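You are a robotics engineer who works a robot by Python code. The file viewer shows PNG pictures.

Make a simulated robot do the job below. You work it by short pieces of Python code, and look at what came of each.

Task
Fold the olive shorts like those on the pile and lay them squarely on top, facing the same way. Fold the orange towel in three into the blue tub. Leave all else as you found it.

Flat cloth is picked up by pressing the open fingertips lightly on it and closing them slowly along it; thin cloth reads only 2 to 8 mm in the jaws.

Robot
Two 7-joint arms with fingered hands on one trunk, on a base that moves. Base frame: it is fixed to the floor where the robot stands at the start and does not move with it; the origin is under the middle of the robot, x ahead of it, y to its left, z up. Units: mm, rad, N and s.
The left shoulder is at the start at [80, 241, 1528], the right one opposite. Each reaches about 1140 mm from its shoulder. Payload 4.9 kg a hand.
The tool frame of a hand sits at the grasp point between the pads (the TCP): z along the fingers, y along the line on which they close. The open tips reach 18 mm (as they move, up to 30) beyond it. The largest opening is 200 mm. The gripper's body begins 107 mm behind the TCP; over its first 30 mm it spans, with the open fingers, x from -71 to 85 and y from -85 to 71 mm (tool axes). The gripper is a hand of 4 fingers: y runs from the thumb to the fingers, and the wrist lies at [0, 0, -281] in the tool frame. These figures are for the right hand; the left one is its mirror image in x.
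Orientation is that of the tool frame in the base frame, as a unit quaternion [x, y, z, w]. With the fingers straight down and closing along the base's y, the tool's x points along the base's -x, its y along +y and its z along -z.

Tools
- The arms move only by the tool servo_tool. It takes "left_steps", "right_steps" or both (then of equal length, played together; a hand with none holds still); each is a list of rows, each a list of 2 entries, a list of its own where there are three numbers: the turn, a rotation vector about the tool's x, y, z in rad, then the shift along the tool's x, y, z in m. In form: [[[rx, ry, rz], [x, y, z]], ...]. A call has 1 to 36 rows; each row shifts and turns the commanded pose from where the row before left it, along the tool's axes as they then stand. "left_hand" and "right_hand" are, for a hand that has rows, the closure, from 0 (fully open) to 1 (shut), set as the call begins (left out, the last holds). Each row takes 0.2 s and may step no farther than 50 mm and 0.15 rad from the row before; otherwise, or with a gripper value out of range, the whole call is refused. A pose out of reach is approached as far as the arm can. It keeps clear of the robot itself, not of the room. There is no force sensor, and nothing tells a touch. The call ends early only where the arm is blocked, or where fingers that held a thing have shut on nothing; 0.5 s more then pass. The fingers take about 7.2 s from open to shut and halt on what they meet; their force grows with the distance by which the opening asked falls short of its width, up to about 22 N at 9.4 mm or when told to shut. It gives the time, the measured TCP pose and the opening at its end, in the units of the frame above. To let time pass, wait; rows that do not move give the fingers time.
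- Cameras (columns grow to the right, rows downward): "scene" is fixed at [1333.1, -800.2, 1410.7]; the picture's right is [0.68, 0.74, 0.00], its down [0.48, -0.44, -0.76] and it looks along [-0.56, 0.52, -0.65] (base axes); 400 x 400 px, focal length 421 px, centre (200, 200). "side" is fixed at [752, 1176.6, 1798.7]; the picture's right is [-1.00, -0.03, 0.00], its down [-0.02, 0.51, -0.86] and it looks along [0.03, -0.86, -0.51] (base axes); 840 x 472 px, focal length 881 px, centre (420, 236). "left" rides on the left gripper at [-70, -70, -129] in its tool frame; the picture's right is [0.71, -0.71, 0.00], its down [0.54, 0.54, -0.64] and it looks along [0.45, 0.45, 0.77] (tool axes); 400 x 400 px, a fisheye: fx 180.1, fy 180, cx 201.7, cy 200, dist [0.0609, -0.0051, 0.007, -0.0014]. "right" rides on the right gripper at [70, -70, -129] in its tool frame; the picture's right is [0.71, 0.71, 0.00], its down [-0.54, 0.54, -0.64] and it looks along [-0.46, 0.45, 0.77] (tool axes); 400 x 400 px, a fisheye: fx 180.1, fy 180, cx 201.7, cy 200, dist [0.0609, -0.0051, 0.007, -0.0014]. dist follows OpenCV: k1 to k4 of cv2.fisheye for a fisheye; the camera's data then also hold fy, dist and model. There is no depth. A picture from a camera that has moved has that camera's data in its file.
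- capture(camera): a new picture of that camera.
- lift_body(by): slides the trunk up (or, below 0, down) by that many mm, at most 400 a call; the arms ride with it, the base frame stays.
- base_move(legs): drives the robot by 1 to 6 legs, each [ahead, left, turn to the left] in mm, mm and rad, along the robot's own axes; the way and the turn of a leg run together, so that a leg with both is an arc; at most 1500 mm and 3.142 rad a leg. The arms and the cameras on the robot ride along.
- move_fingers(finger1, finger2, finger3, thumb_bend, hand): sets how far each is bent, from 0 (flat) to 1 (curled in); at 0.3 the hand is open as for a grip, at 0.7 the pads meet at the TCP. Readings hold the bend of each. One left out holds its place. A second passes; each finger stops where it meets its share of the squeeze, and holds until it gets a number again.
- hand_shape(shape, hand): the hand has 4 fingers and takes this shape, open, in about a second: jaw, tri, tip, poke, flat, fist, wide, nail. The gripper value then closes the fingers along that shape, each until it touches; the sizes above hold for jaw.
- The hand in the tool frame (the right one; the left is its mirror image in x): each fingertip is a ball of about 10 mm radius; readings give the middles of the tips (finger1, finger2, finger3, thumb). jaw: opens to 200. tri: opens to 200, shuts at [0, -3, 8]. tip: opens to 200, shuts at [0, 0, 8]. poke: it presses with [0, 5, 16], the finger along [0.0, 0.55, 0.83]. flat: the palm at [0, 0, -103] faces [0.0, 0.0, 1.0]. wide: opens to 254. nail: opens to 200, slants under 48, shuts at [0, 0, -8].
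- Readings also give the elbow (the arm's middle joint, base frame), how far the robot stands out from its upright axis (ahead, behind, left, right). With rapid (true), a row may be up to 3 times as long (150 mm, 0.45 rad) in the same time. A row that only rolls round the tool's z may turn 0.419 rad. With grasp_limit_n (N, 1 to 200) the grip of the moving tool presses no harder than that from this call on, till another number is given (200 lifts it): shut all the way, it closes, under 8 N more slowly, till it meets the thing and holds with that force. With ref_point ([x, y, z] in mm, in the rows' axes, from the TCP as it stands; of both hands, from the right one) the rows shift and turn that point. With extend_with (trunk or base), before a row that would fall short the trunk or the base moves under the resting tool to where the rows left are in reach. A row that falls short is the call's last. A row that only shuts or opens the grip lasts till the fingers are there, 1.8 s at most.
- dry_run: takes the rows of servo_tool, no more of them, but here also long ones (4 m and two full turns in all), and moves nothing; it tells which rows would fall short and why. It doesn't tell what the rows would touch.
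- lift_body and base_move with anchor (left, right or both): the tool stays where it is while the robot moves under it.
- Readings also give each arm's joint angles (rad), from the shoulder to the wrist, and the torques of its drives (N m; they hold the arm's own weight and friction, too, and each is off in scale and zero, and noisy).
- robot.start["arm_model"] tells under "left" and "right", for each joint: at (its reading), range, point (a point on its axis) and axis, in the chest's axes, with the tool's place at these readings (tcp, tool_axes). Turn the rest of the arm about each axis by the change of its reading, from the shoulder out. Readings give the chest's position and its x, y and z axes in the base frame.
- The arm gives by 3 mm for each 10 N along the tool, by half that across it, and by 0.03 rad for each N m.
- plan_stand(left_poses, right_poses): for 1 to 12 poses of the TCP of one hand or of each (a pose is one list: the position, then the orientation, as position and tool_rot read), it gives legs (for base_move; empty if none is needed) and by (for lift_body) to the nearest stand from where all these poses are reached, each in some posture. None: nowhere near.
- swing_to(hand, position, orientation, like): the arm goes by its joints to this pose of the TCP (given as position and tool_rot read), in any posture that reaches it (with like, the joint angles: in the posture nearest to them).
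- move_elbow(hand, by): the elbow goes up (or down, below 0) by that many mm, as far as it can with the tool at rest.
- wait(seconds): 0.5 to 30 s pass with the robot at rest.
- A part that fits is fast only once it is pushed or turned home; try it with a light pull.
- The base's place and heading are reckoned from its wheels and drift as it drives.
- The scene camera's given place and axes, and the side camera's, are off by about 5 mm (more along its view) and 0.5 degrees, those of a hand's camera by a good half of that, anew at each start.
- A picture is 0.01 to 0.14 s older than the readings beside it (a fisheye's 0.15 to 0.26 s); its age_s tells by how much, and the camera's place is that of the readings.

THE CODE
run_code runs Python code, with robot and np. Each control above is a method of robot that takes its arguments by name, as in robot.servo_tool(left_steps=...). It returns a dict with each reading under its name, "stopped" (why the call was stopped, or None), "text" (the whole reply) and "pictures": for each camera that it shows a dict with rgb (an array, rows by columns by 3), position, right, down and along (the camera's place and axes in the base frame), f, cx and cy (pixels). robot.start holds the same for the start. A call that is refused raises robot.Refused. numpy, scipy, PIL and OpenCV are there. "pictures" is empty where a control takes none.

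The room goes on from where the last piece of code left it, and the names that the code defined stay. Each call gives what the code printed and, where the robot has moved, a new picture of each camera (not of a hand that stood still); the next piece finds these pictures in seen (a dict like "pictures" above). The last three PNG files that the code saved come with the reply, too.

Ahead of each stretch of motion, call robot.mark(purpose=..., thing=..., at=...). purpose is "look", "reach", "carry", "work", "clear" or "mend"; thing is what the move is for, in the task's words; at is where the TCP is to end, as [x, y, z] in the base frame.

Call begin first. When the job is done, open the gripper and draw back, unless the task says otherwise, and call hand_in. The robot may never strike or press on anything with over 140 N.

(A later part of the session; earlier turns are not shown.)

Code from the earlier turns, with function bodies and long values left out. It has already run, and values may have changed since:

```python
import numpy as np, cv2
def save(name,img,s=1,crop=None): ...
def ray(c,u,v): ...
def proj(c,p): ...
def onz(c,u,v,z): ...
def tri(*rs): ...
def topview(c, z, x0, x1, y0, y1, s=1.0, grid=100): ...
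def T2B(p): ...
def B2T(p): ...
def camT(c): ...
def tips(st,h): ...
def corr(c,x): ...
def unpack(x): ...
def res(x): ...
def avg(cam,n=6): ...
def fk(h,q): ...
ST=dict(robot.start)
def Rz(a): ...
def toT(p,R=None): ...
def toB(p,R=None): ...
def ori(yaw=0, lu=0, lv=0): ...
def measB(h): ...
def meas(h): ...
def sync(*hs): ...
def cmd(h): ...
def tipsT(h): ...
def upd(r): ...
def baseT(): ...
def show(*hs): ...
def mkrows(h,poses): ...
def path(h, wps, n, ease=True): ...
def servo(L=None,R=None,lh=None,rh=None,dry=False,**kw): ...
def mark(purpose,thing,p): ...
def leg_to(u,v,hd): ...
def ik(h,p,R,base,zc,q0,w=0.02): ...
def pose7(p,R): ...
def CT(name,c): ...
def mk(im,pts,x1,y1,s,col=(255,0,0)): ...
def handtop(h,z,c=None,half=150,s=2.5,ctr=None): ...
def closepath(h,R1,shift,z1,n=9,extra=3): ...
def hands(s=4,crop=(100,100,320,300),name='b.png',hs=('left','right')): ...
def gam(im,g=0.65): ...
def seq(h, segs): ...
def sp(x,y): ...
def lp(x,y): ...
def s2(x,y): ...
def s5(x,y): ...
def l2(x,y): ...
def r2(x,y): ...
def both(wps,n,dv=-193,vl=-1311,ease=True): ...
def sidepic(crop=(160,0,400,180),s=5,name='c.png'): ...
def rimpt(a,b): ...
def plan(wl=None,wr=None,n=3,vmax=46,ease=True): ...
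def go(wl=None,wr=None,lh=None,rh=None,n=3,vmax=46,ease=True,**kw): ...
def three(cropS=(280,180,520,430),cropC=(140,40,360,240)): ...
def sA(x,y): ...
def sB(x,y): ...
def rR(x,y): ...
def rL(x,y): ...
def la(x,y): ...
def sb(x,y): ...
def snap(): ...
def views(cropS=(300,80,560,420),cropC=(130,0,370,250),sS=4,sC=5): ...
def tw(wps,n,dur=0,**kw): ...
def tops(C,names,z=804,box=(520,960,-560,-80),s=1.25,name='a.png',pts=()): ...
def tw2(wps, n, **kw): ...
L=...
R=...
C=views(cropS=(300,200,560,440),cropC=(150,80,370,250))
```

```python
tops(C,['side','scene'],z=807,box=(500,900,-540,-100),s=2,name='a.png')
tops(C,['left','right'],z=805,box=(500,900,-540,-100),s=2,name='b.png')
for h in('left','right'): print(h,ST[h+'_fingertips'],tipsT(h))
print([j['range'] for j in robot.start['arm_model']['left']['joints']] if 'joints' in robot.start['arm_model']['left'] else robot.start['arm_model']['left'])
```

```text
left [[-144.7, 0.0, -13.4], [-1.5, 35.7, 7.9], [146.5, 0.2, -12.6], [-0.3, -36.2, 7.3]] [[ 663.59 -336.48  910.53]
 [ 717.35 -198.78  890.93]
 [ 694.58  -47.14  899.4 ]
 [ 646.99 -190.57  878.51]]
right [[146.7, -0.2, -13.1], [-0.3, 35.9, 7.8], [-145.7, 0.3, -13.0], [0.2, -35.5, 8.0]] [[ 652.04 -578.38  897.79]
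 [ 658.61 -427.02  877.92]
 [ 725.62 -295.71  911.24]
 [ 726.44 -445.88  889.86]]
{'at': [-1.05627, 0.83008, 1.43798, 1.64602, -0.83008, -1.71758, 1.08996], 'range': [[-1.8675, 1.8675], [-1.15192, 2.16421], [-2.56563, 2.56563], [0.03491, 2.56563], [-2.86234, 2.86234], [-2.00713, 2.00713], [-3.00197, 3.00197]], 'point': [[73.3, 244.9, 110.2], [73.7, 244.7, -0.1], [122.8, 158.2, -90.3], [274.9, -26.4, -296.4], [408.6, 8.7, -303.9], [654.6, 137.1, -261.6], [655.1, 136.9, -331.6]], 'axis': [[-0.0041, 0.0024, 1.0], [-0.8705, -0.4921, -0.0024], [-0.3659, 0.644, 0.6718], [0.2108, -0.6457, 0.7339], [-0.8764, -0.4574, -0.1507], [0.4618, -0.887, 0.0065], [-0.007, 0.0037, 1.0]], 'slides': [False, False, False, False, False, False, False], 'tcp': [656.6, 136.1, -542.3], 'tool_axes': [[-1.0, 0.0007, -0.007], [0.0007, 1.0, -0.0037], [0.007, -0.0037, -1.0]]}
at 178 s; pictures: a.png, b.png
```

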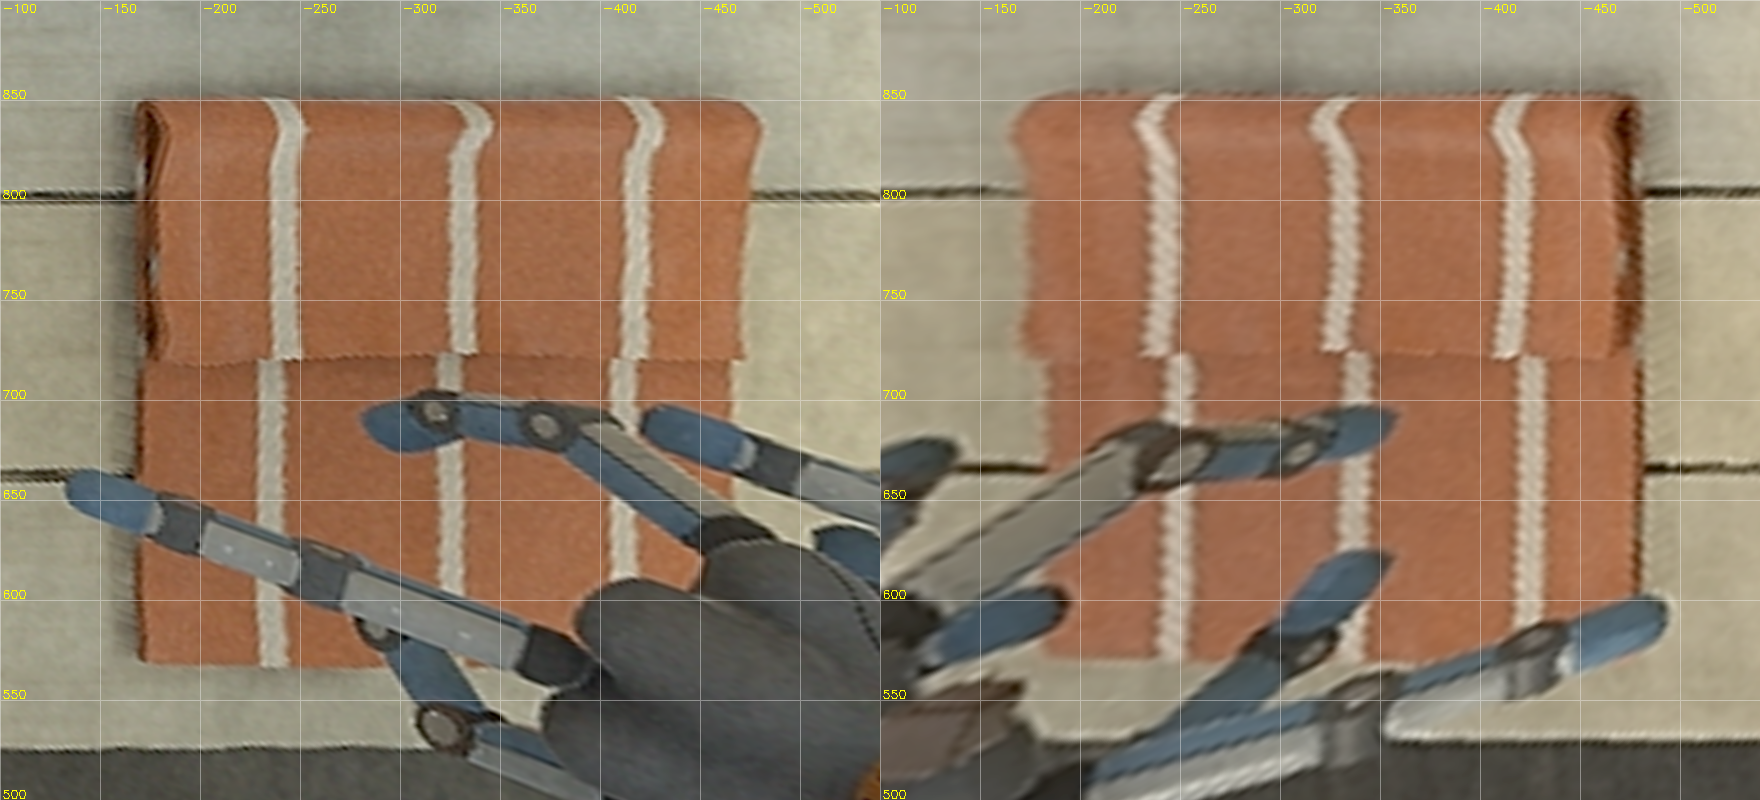

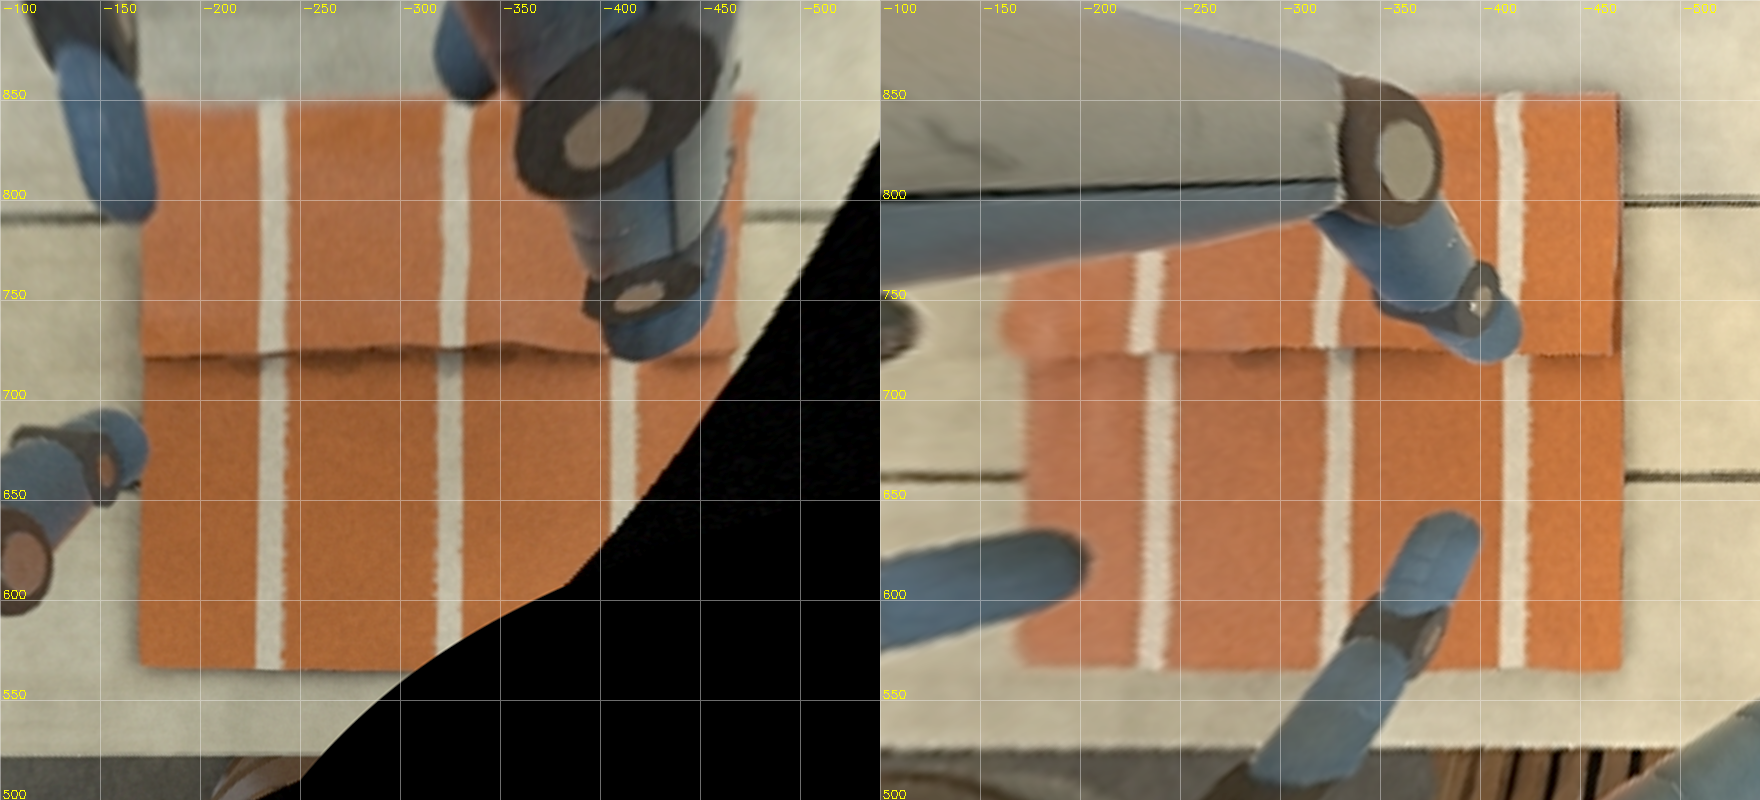

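```python
show('left','right')
mark('reach','orange towel',(579,-192.5,818.5))
RL=ori(258,-2.5,0); RR=ori(78,-2.5,0)
r=go([((605,-193,868),ori(260,-5,1)),((580,-192.5,838),RL),((578.5,-192.5,818.5),RL)],
     [((608,-436,868),ori(77,-5,0)),((580,-435.5,838),RR),((578.5,-435.5,818.5),RR)],n=8)
show('left','right')
C=views(cropS=(300,200,600,440),cropC=(130,80,350,250))
```

```text
left T [ 681.17 -193.4   892.2 ] err [ 1.17 -0.4   0.2 ] rot err 0.004 open 52.9 q [0.744, 1.407, -2.035, 2.046, 1.012, -1.169, 1.363] elbow [ 522.88  195.76 1317.  ]
   tips(tool) [-1.5, 35.7, 7.9] [-0.3, -36.2, 7.3] tipsT [ 717.35 -198.78  890.93] [ 646.99 -190.57  878.51] tq [0.5, 27.92, 13.93, 3.63, -0.41, 0.13, 0.2]
right T [ 691.31 -436.56  891.7 ] err [ 1.31 -0.56 -0.3 ] rot err 0.003 open 52.0 q [0.656, 1.501, -2.096, 2.016, 1.058, -1.119, -1.346] elbow [ 552.13 -799.11 1356.  ]
   tips(tool) [-0.3, 35.9, 7.8] [0.2, -35.5, 8.0] tipsT [ 658.61 -427.02  877.92] [ 726.44 -445.88  889.86] tq [0.11, 25.85, 7.67, 7.6, -0.32, 0.34, -0.21]
t 178.0 base [  97.24 -318.37] -0.03 deg chest z 1407.7
left T [ 579.02 -192.85  820.4 ] err [ 0.52 -0.35  1.9 ] rot err 0.003 open 53.4 q [0.714, 1.325, -2.19, 2.08, 0.967, -1.189, 1.365] elbow [ 521.18  180.55 1277.  ]
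   tips(tool) [-0.7, 36.6, 8.2] [0.2, -34.5, 8.3] tipsT [ 615.01 -201.03  813.72] [ 545.68 -185.55  810.67] tq [-0.26, 24.6, 10.28, 4.01, -0.04, 0.05, 0.17]
right T [ 579.18 -435.35  819.7 ] err [0.68 0.15 1.2 ] rot err 0.004 open 52.4 q [0.661, 1.391, -2.238, 2.08, 0.986, -1.112, -1.3] elbow [ 541.04 -797.68 1304.  ]
   tips(tool) [0.0, 35.2, 7.2] [-0.5, -34.7, 9.1] tipsT [ 545.09 -428.12  810.94] [ 613.62 -441.97  812.16] tq [2.0, 22.19, 5.24, 8.45, -0.21, 0.19, -0.16]
t 180.1 base [  97.24 -318.37] -0.03 deg chest z 1409.2
at 180 s; pictures: scene, right, left, side, a.png, b.png, c.png
```

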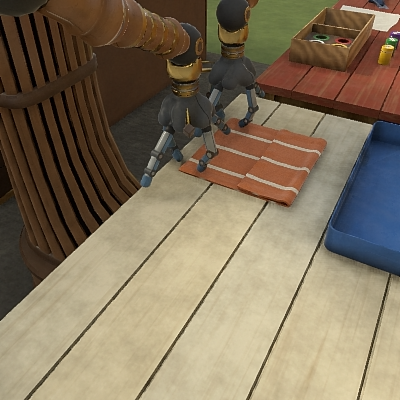

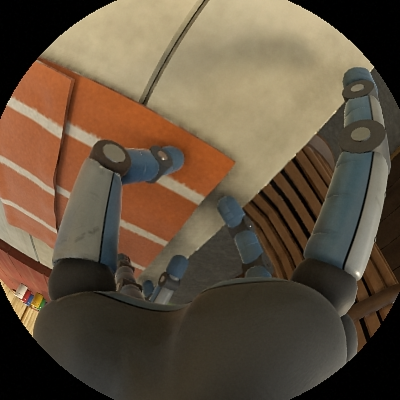

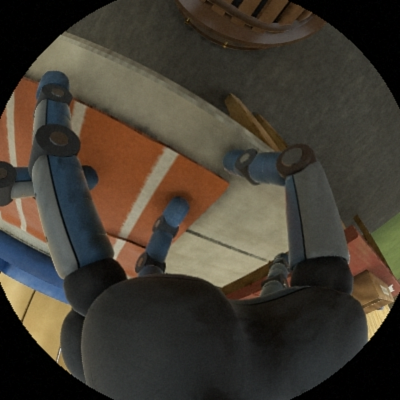

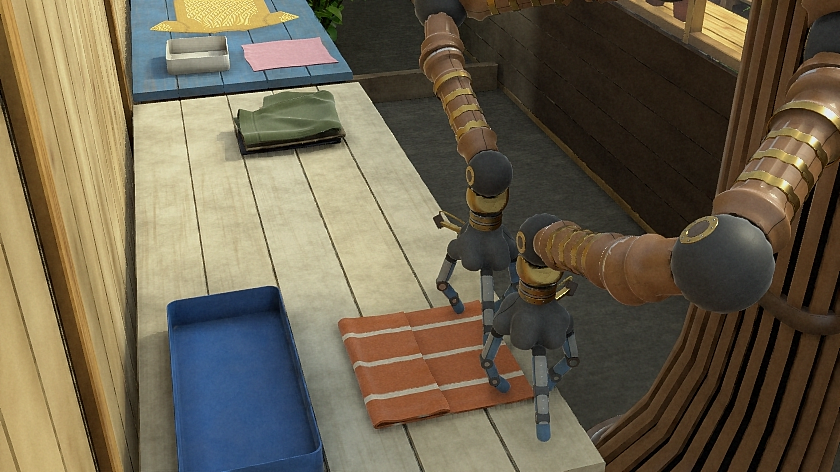

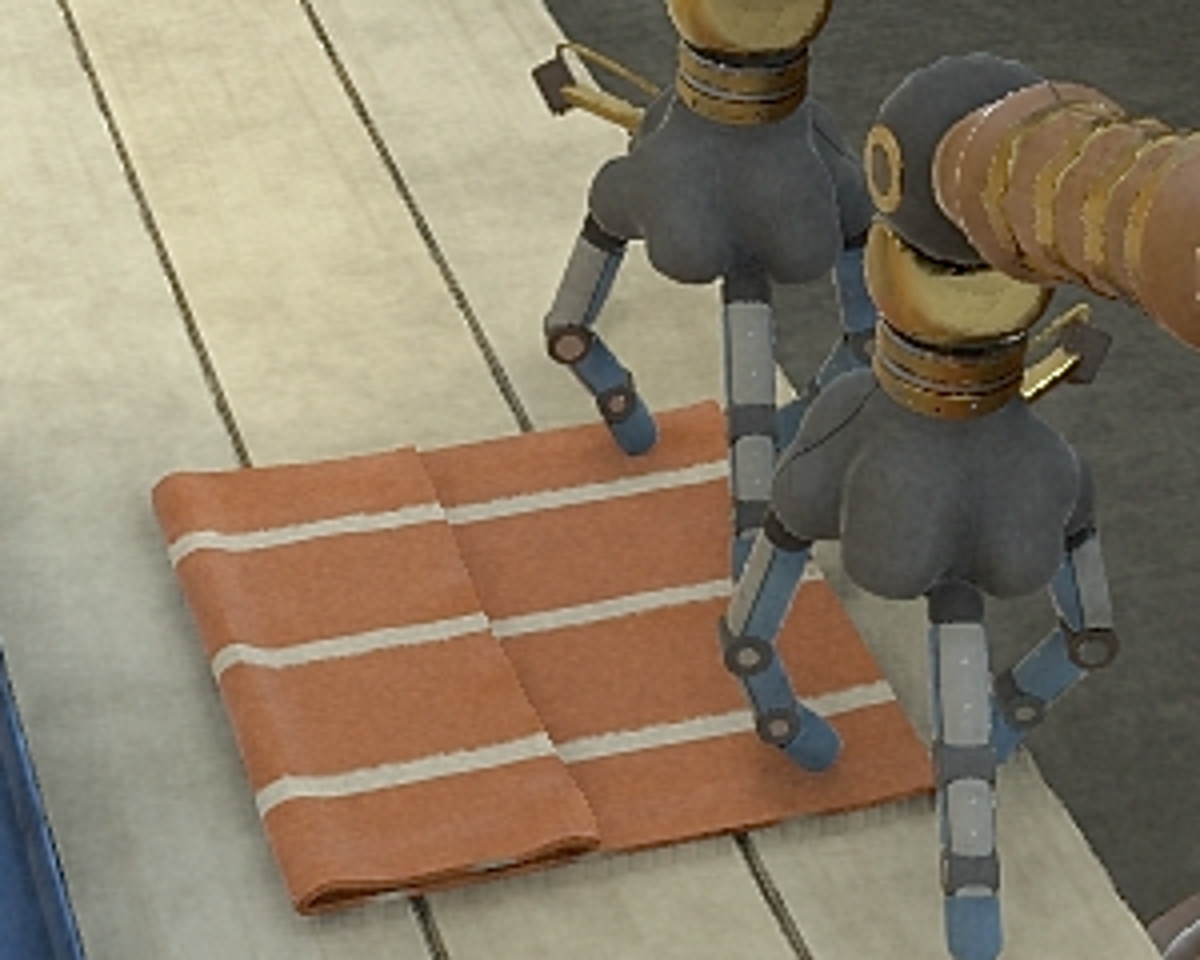

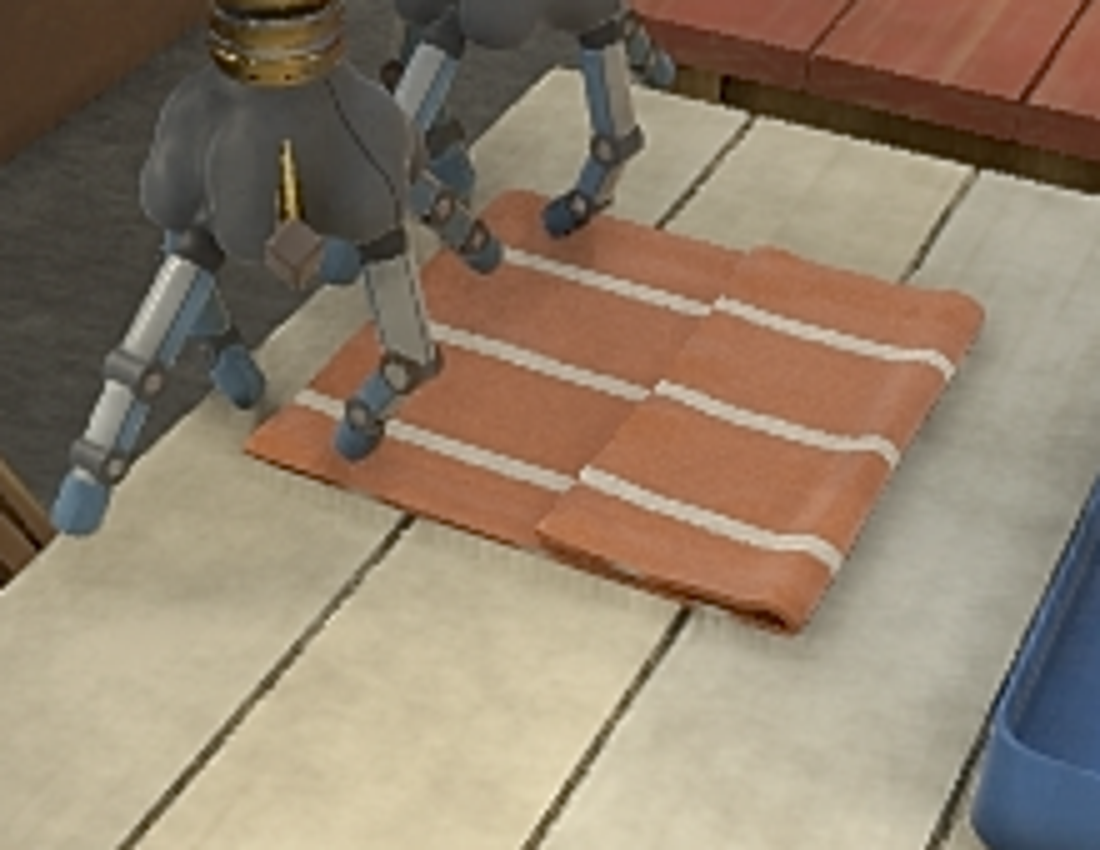

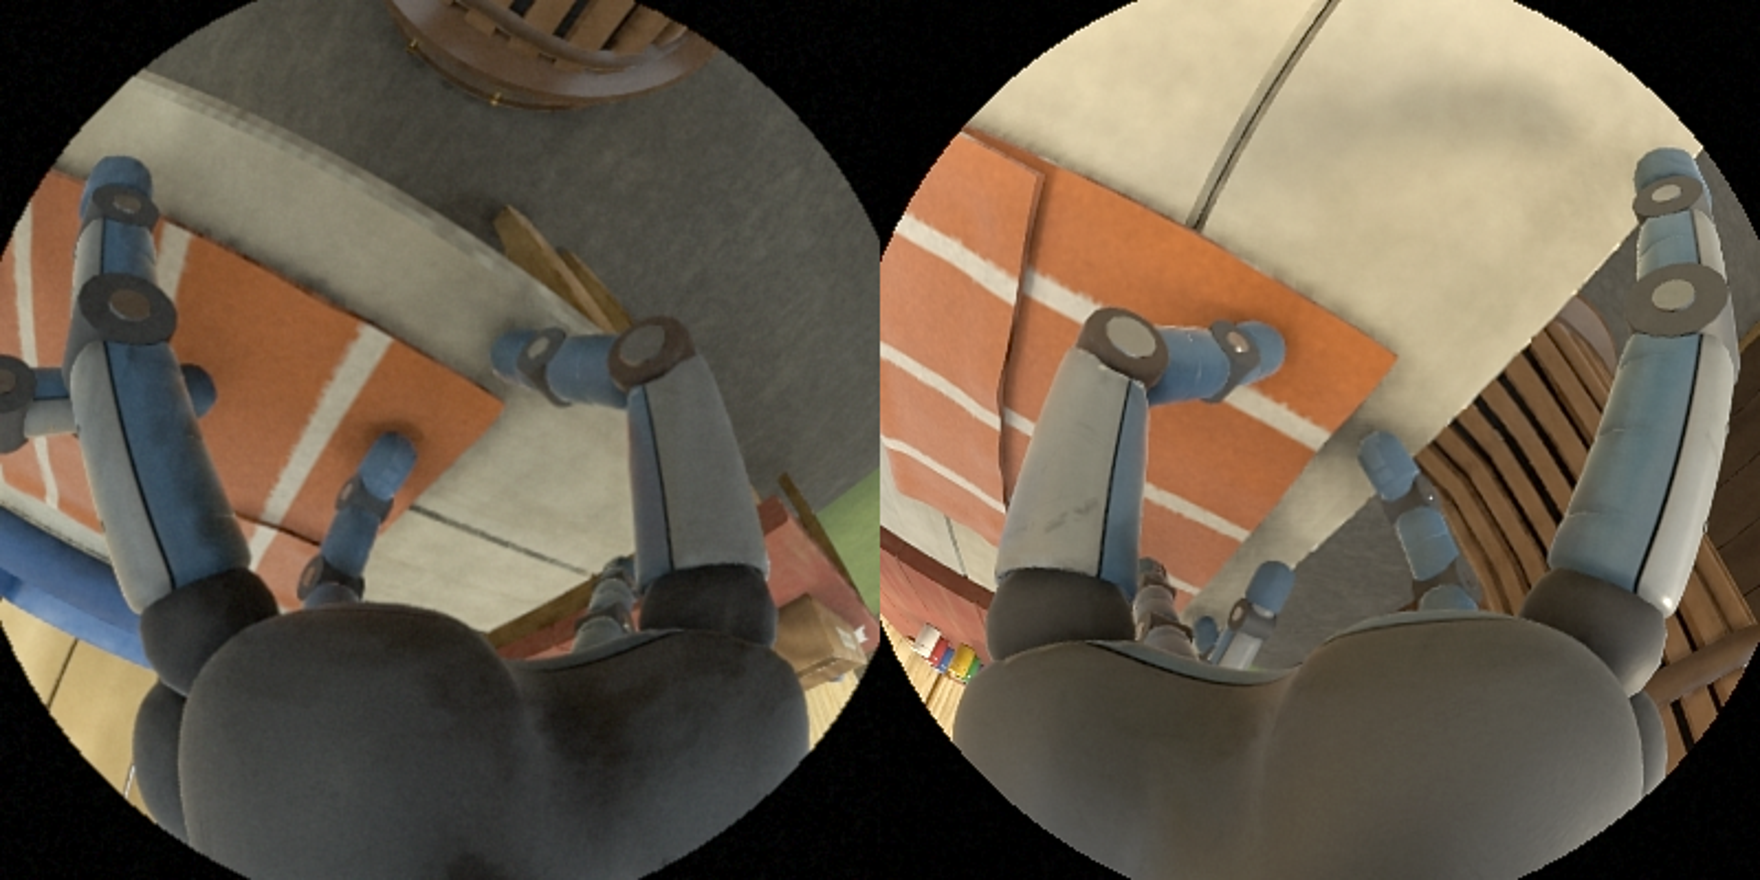

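```python
d=np.array([0.978,-0.208,0])*26
mark('reach','orange towel',(604,-198,818.5))
L=closepath('left',ori(258,-1.5,0),d,818.5,9,3); R=closepath('right',ori(78,-1.5,0),d,818.5,9,3)
r=servo(L,R,1,1)
show('left','right')
C=views(cropS=(300,200,600,440),cropC=(130,80,350,250))
```

```text
left T [ 604.75 -199.37  821.  ] err [ 0.82 -1.46  2.5 ] rot err 0.002 open 0.0 q [0.688, 1.325, -2.152, 2.011, 1.031, -1.18, 1.3] elbow [ 528.58  170.85 1278.  ]
   tips(tool) [1.0, 8.5, 8.0] [-0.4, -11.0, 8.2] tipsT [ 613.49 -200.16  813.24] [ 594.14 -197.47  812.5 ] tq [1.64, 25.98, 9.54, 2.88, -0.31, -0.3, 0.22]
right T [ 604.99 -440.32  820.7 ] err [1.06 0.59 2.2 ] rot err 0.004 open 1.7 q [0.658, 1.407, -2.213, 2.014, 1.07, -1.086, -1.388] elbow [ 543.56 -796.38 1311.  ]
   tips(tool) [-0.7, 7.0, 10.0] [-0.8, -14.3, 7.2] tipsT [ 598.52 -438.17  810.55] [ 619.32 -442.46  813.84] tq [2.45, 23.6, 5.38, 5.55, -0.62, 0.09, -0.15]
t 183.0 base [  97.24 -318.37] -0.03 deg chest z 1408.9
at 183 s; pictures: scene, right, left, side, a.png, b.png, c.png
```

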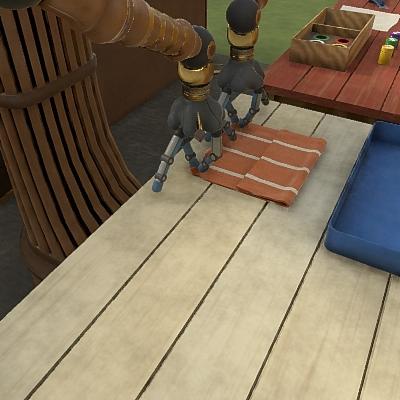

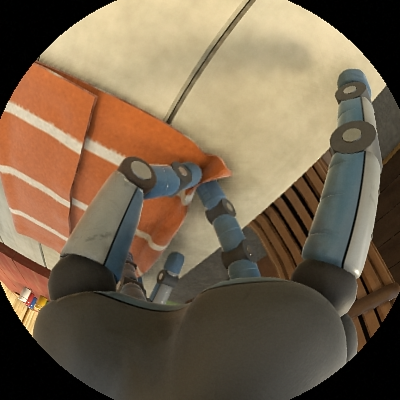

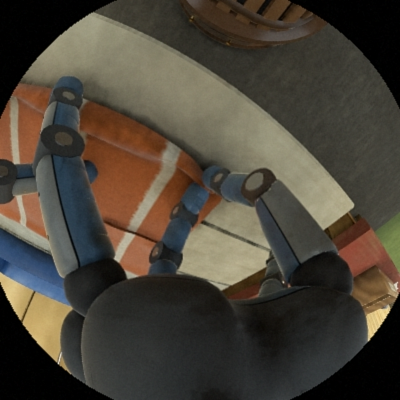

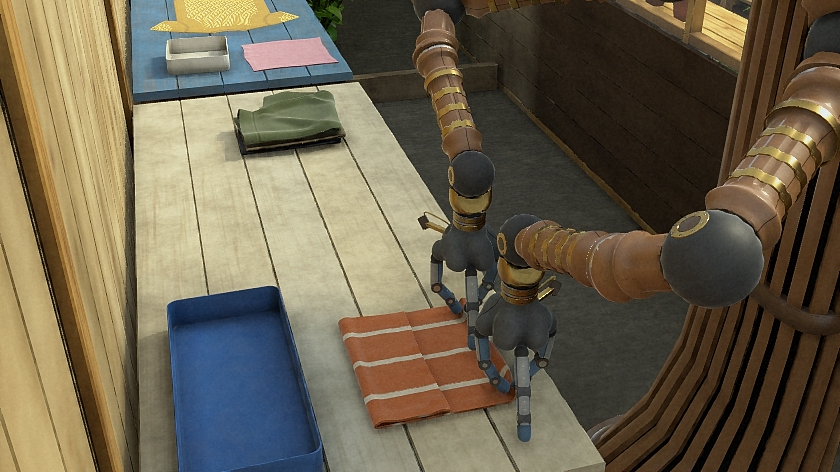

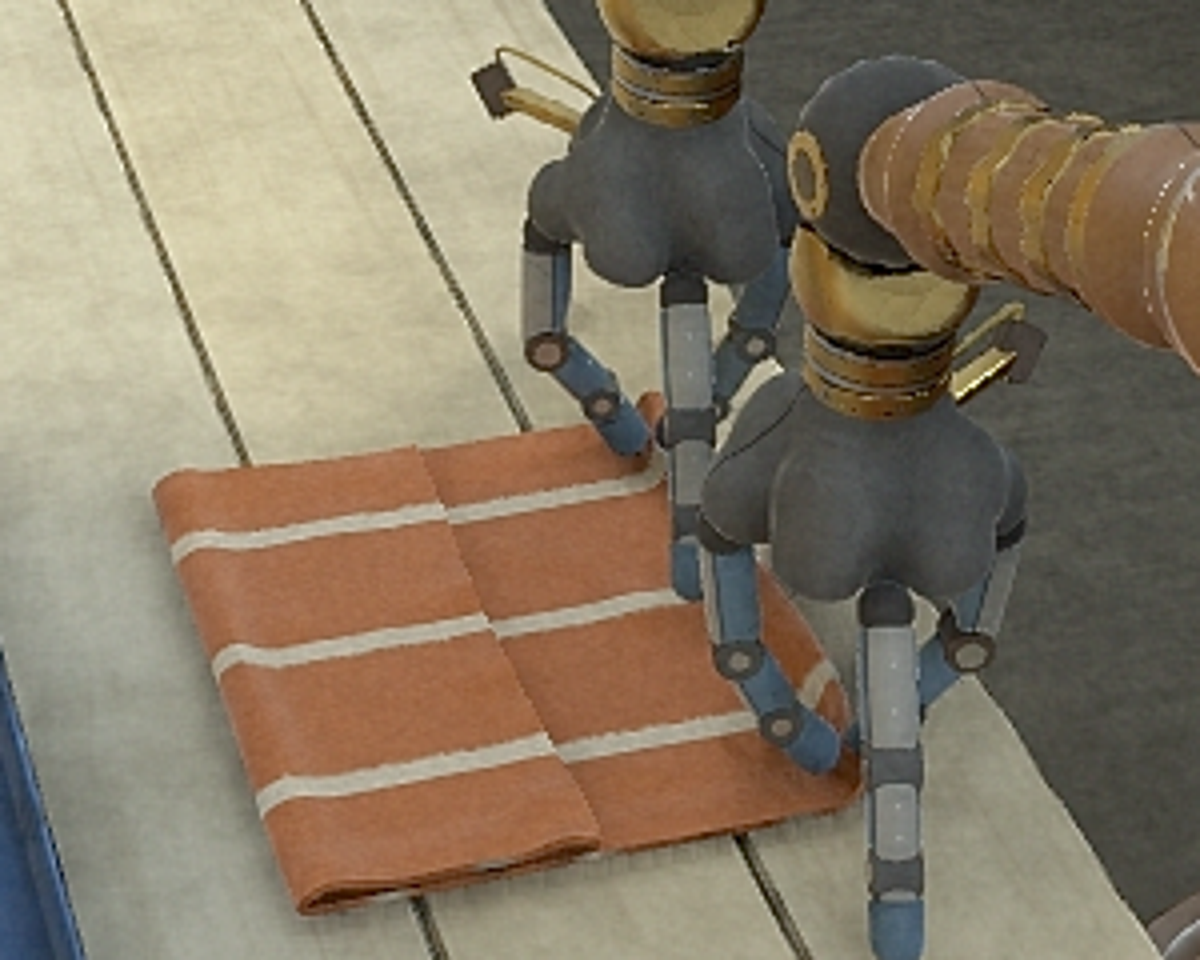

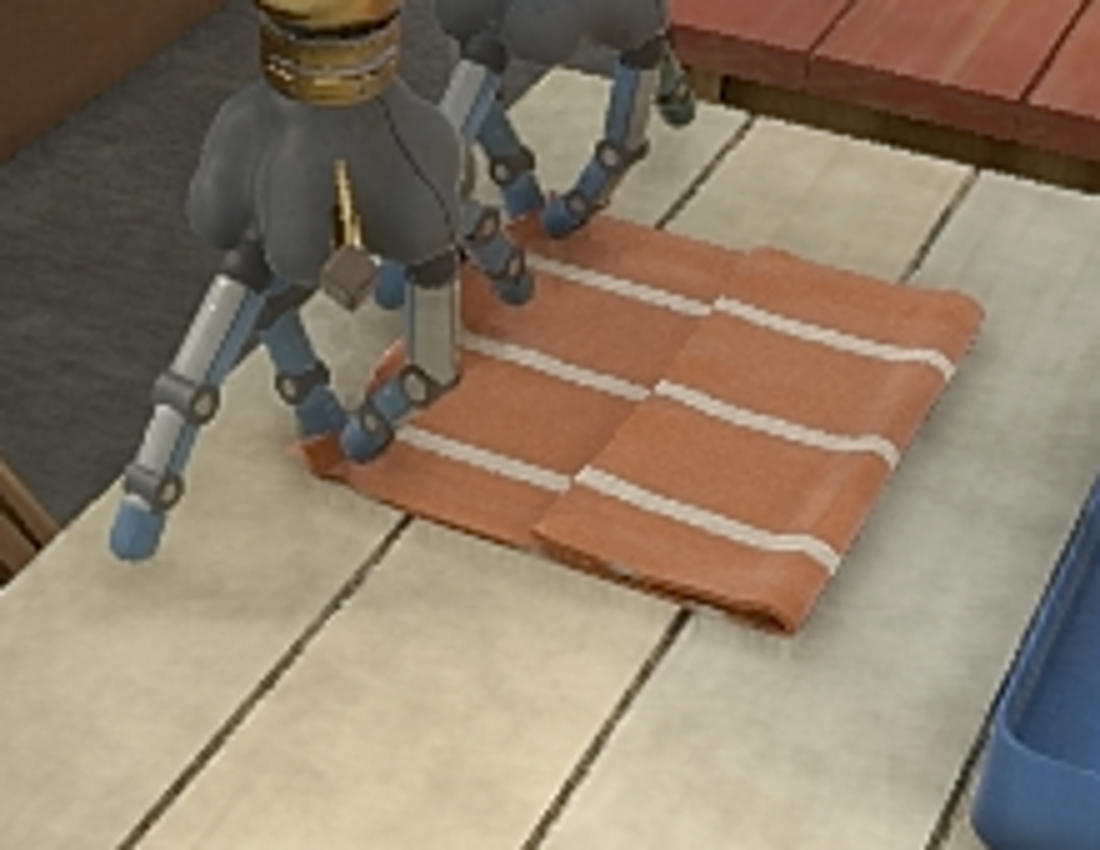

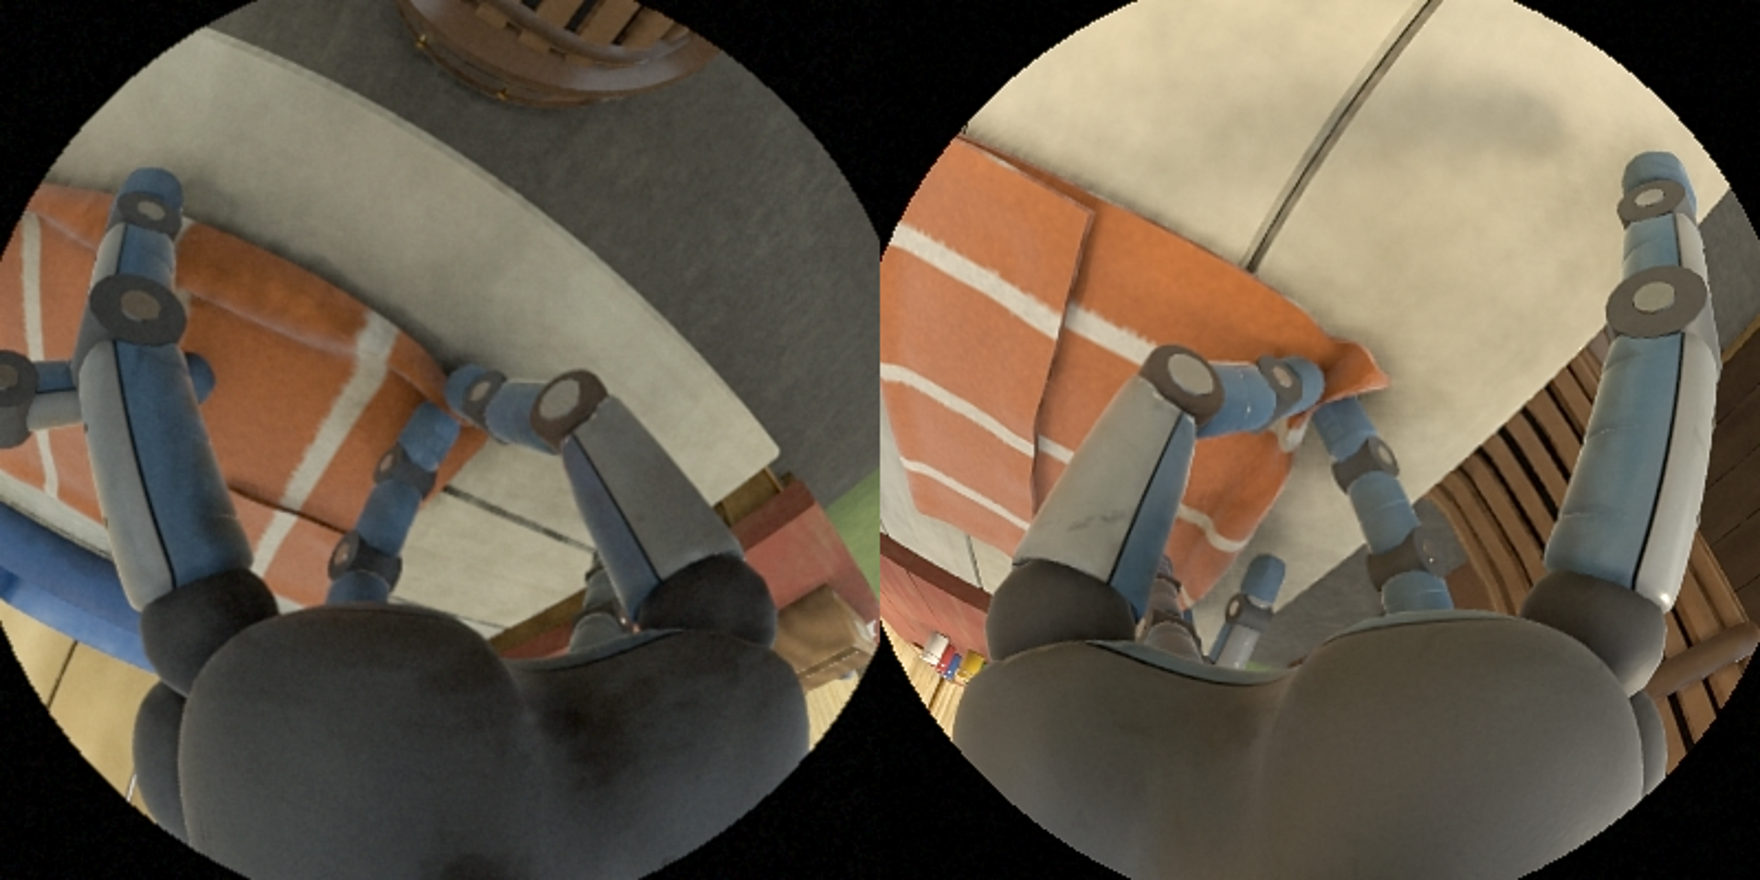

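```python
def tw3(wps,n,**kw):
    return go([((u,-198,z),ori(258,pt,0)) for u,z,pt in wps],[((u,-440.5,z),ori(78,pt,0)) for u,z,pt in wps],n=n,**kw)
mark('work','orange towel',(792,-198,850))
r=tw3([(608,838,-1),(622,862,1),(650,888,4)],n=5)
show('left','right')
C=views(cropS=(300,200,600,440),cropC=(130,80,350,250))
```

```text
left T [ 651.11 -198.82  887.7 ] err [ 1.11 -0.82 -0.3 ] rot err 0.001 open 0.0 q [0.665, 1.417, -2.009, 1.934, 1.319, -1.241, 1.124] elbow [ 544.43  167.89 1322.  ]
   tips(tool) [1.0, 8.5, 8.0] [-0.4, -11.0, 8.2] tipsT [ 659.05 -199.6   879.12] [ 639.72 -196.92  880.28] tq [1.44, 29.52, 13.69, 2.93, -0.03, -0.07, 0.26]
right T [ 651.62 -441.22  887.8 ] err [ 1.62 -0.72 -0.2 ] rot err 0.006 open 1.8 q [0.642, 1.51, -2.086, 1.941, 1.374, -1.134, -1.576] elbow [ 556.16 -793.05 1360.  ]
   tips(tool) [-0.7, 7.0, 10.0] [-0.8, -14.3, 7.2] tipsT [ 644.26 -439.07  878.27] [ 665.24 -443.51  879.66] tq [0.87, 26.14, 8.17, 5.87, -0.12, 0.3, -0.14]
t 185.0 base [  97.24 -318.37] -0.03 deg chest z 1408.2
at 185 s; pictures: scene, right, left, side, a.png, b.png, c.png
```

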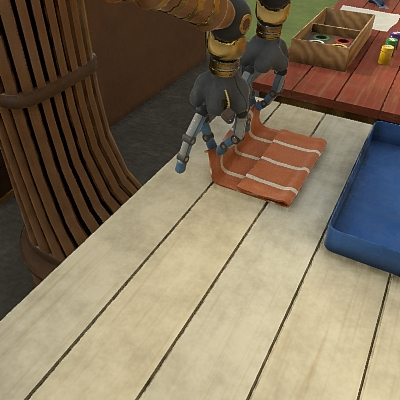

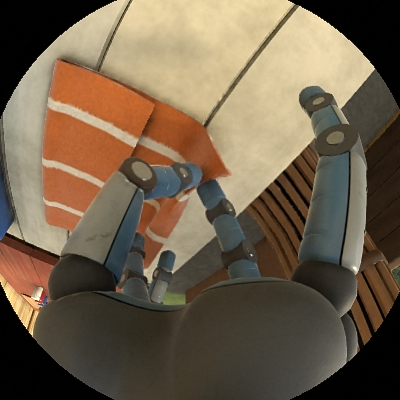

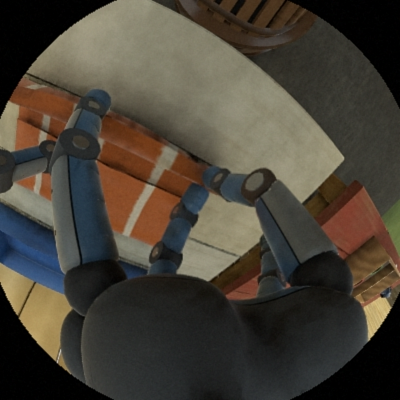

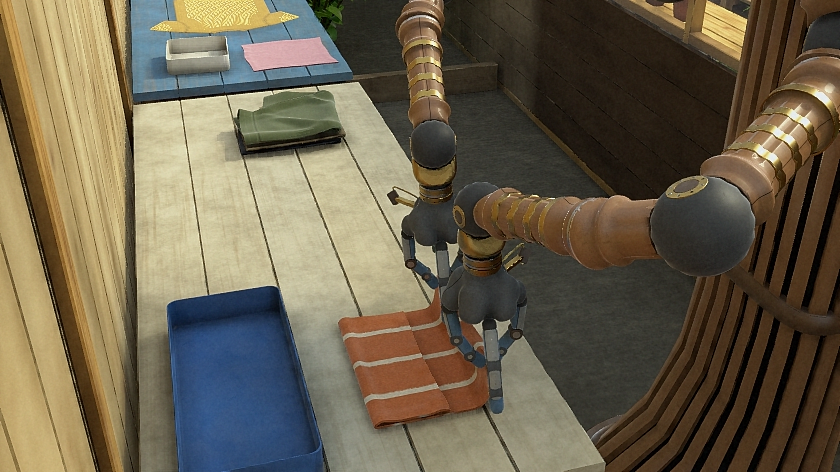

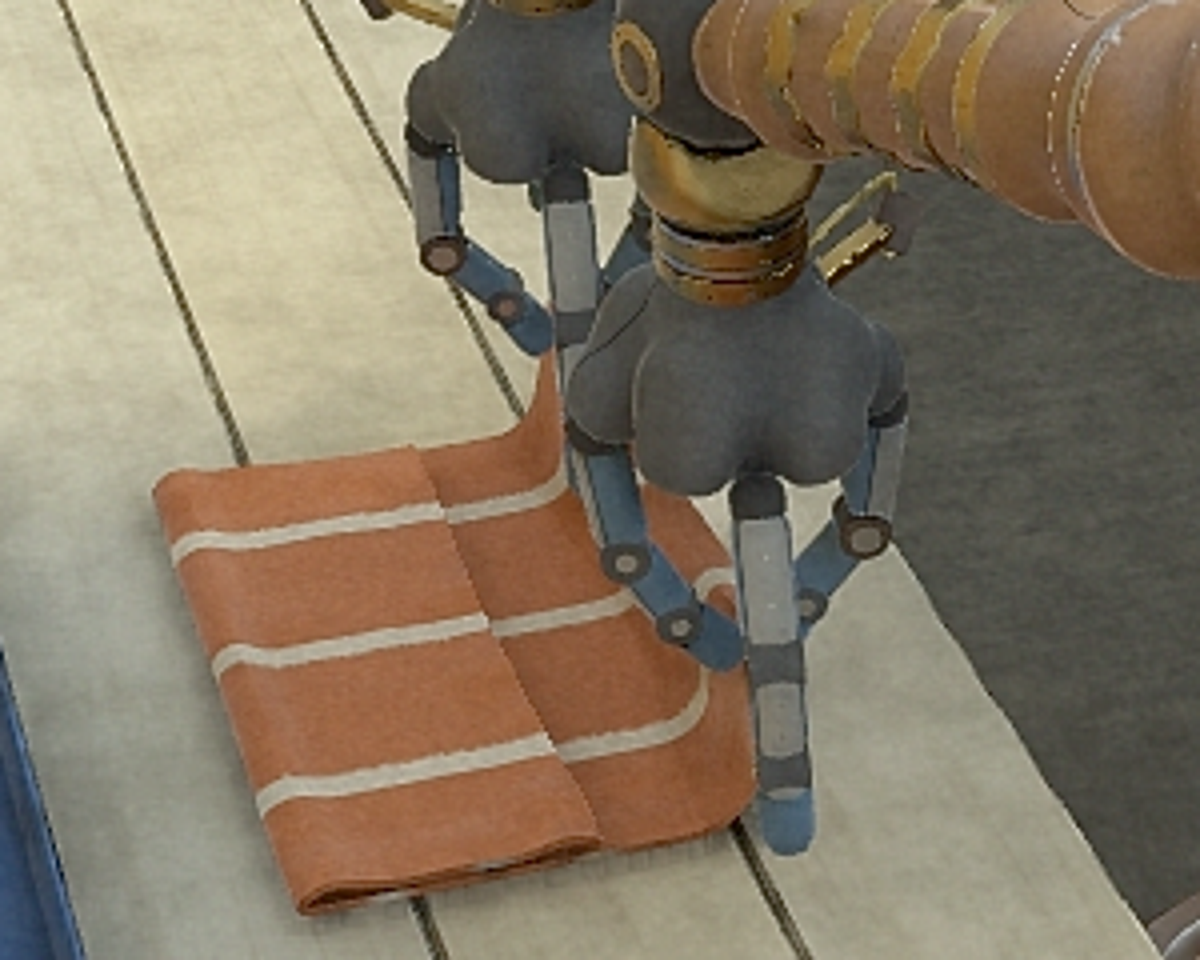

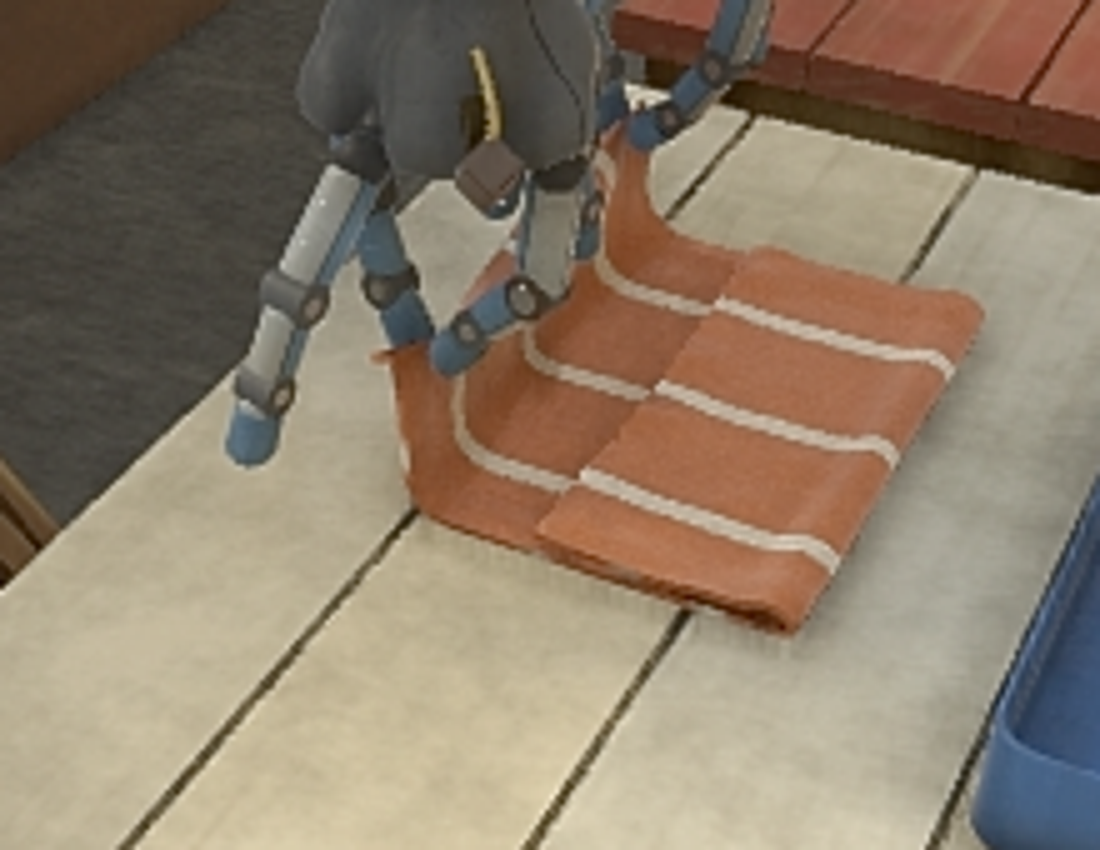

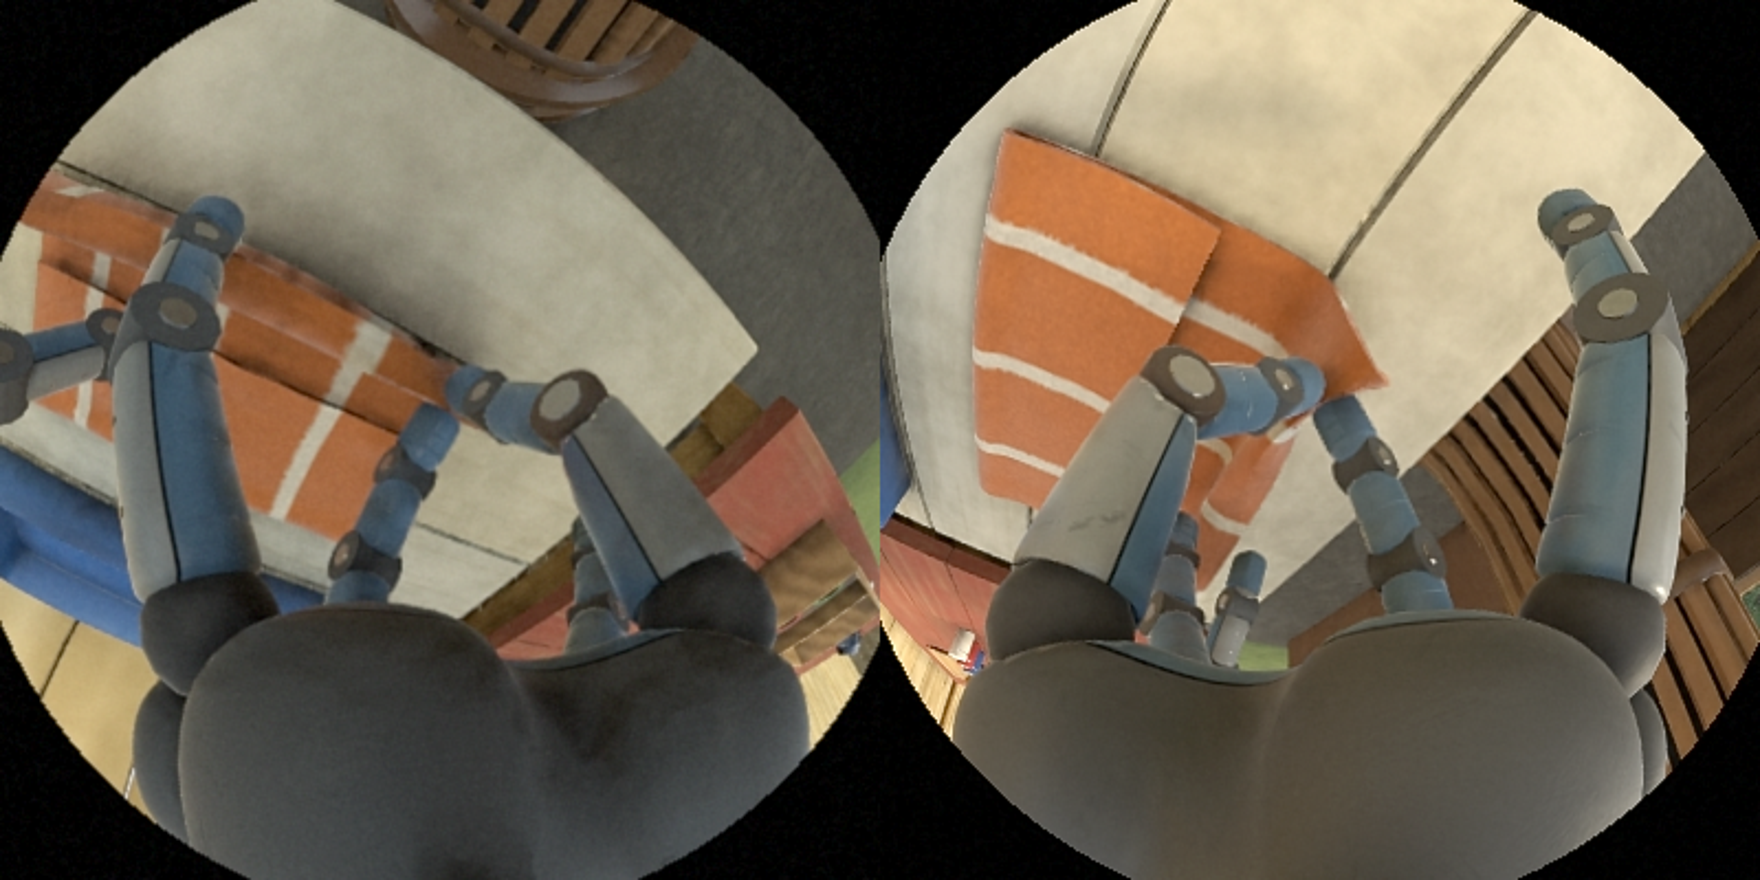

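```python
r=tw3([(700,904,10),(750,893,16),(780,872,20),(795,855,22)],n=7)
show('left','right')
C=views(cropS=(300,200,600,440),cropC=(150,80,370,250))
tops(C,['side','scene'],z=808,box=(600,900,-540,-100),s=2,name='c.png')
```

```text
left T [ 795.92 -198.59  855.3 ] err [ 0.92 -0.59  0.3 ] rot err 0.006 open 0.0 q [0.354, 1.302, -1.864, 1.07, 1.721, -1.468, 0.503] elbow [ 591.06   37.58 1278.  ]
   tips(tool) [1.0, 8.5, 8.0] [-0.1, -11.7, 9.3] tipsT [ 800.89 -199.36  844.72] [ 781.83 -196.25  850.89] tq [1.44, 38.87, 12.18, 0.49, 0.44, -0.79, 0.23]
right T [ 796.39 -440.77  855.1 ] err [ 1.39 -0.27  0.1 ] rot err 0.003 open 1.9 q [0.356, 1.356, -1.96, 1.075, 1.82, -1.41, -2.243] elbow [ 597.24 -670.75 1297.  ]
   tips(tool) [-0.7, 7.0, 10.0] [-0.8, -14.3, 7.2] tipsT [ 786.45 -438.6   848.32] [ 806.83 -442.98  843.14] tq [2.6, 35.56, 7.34, 3.41, 0.14, -0.27, -0.09]
t 187.6 base [  97.24 -318.37] -0.03 deg chest z 1408.3
at 188 s; pictures: scene, right, left, side, a.png, b.png, c.png
```

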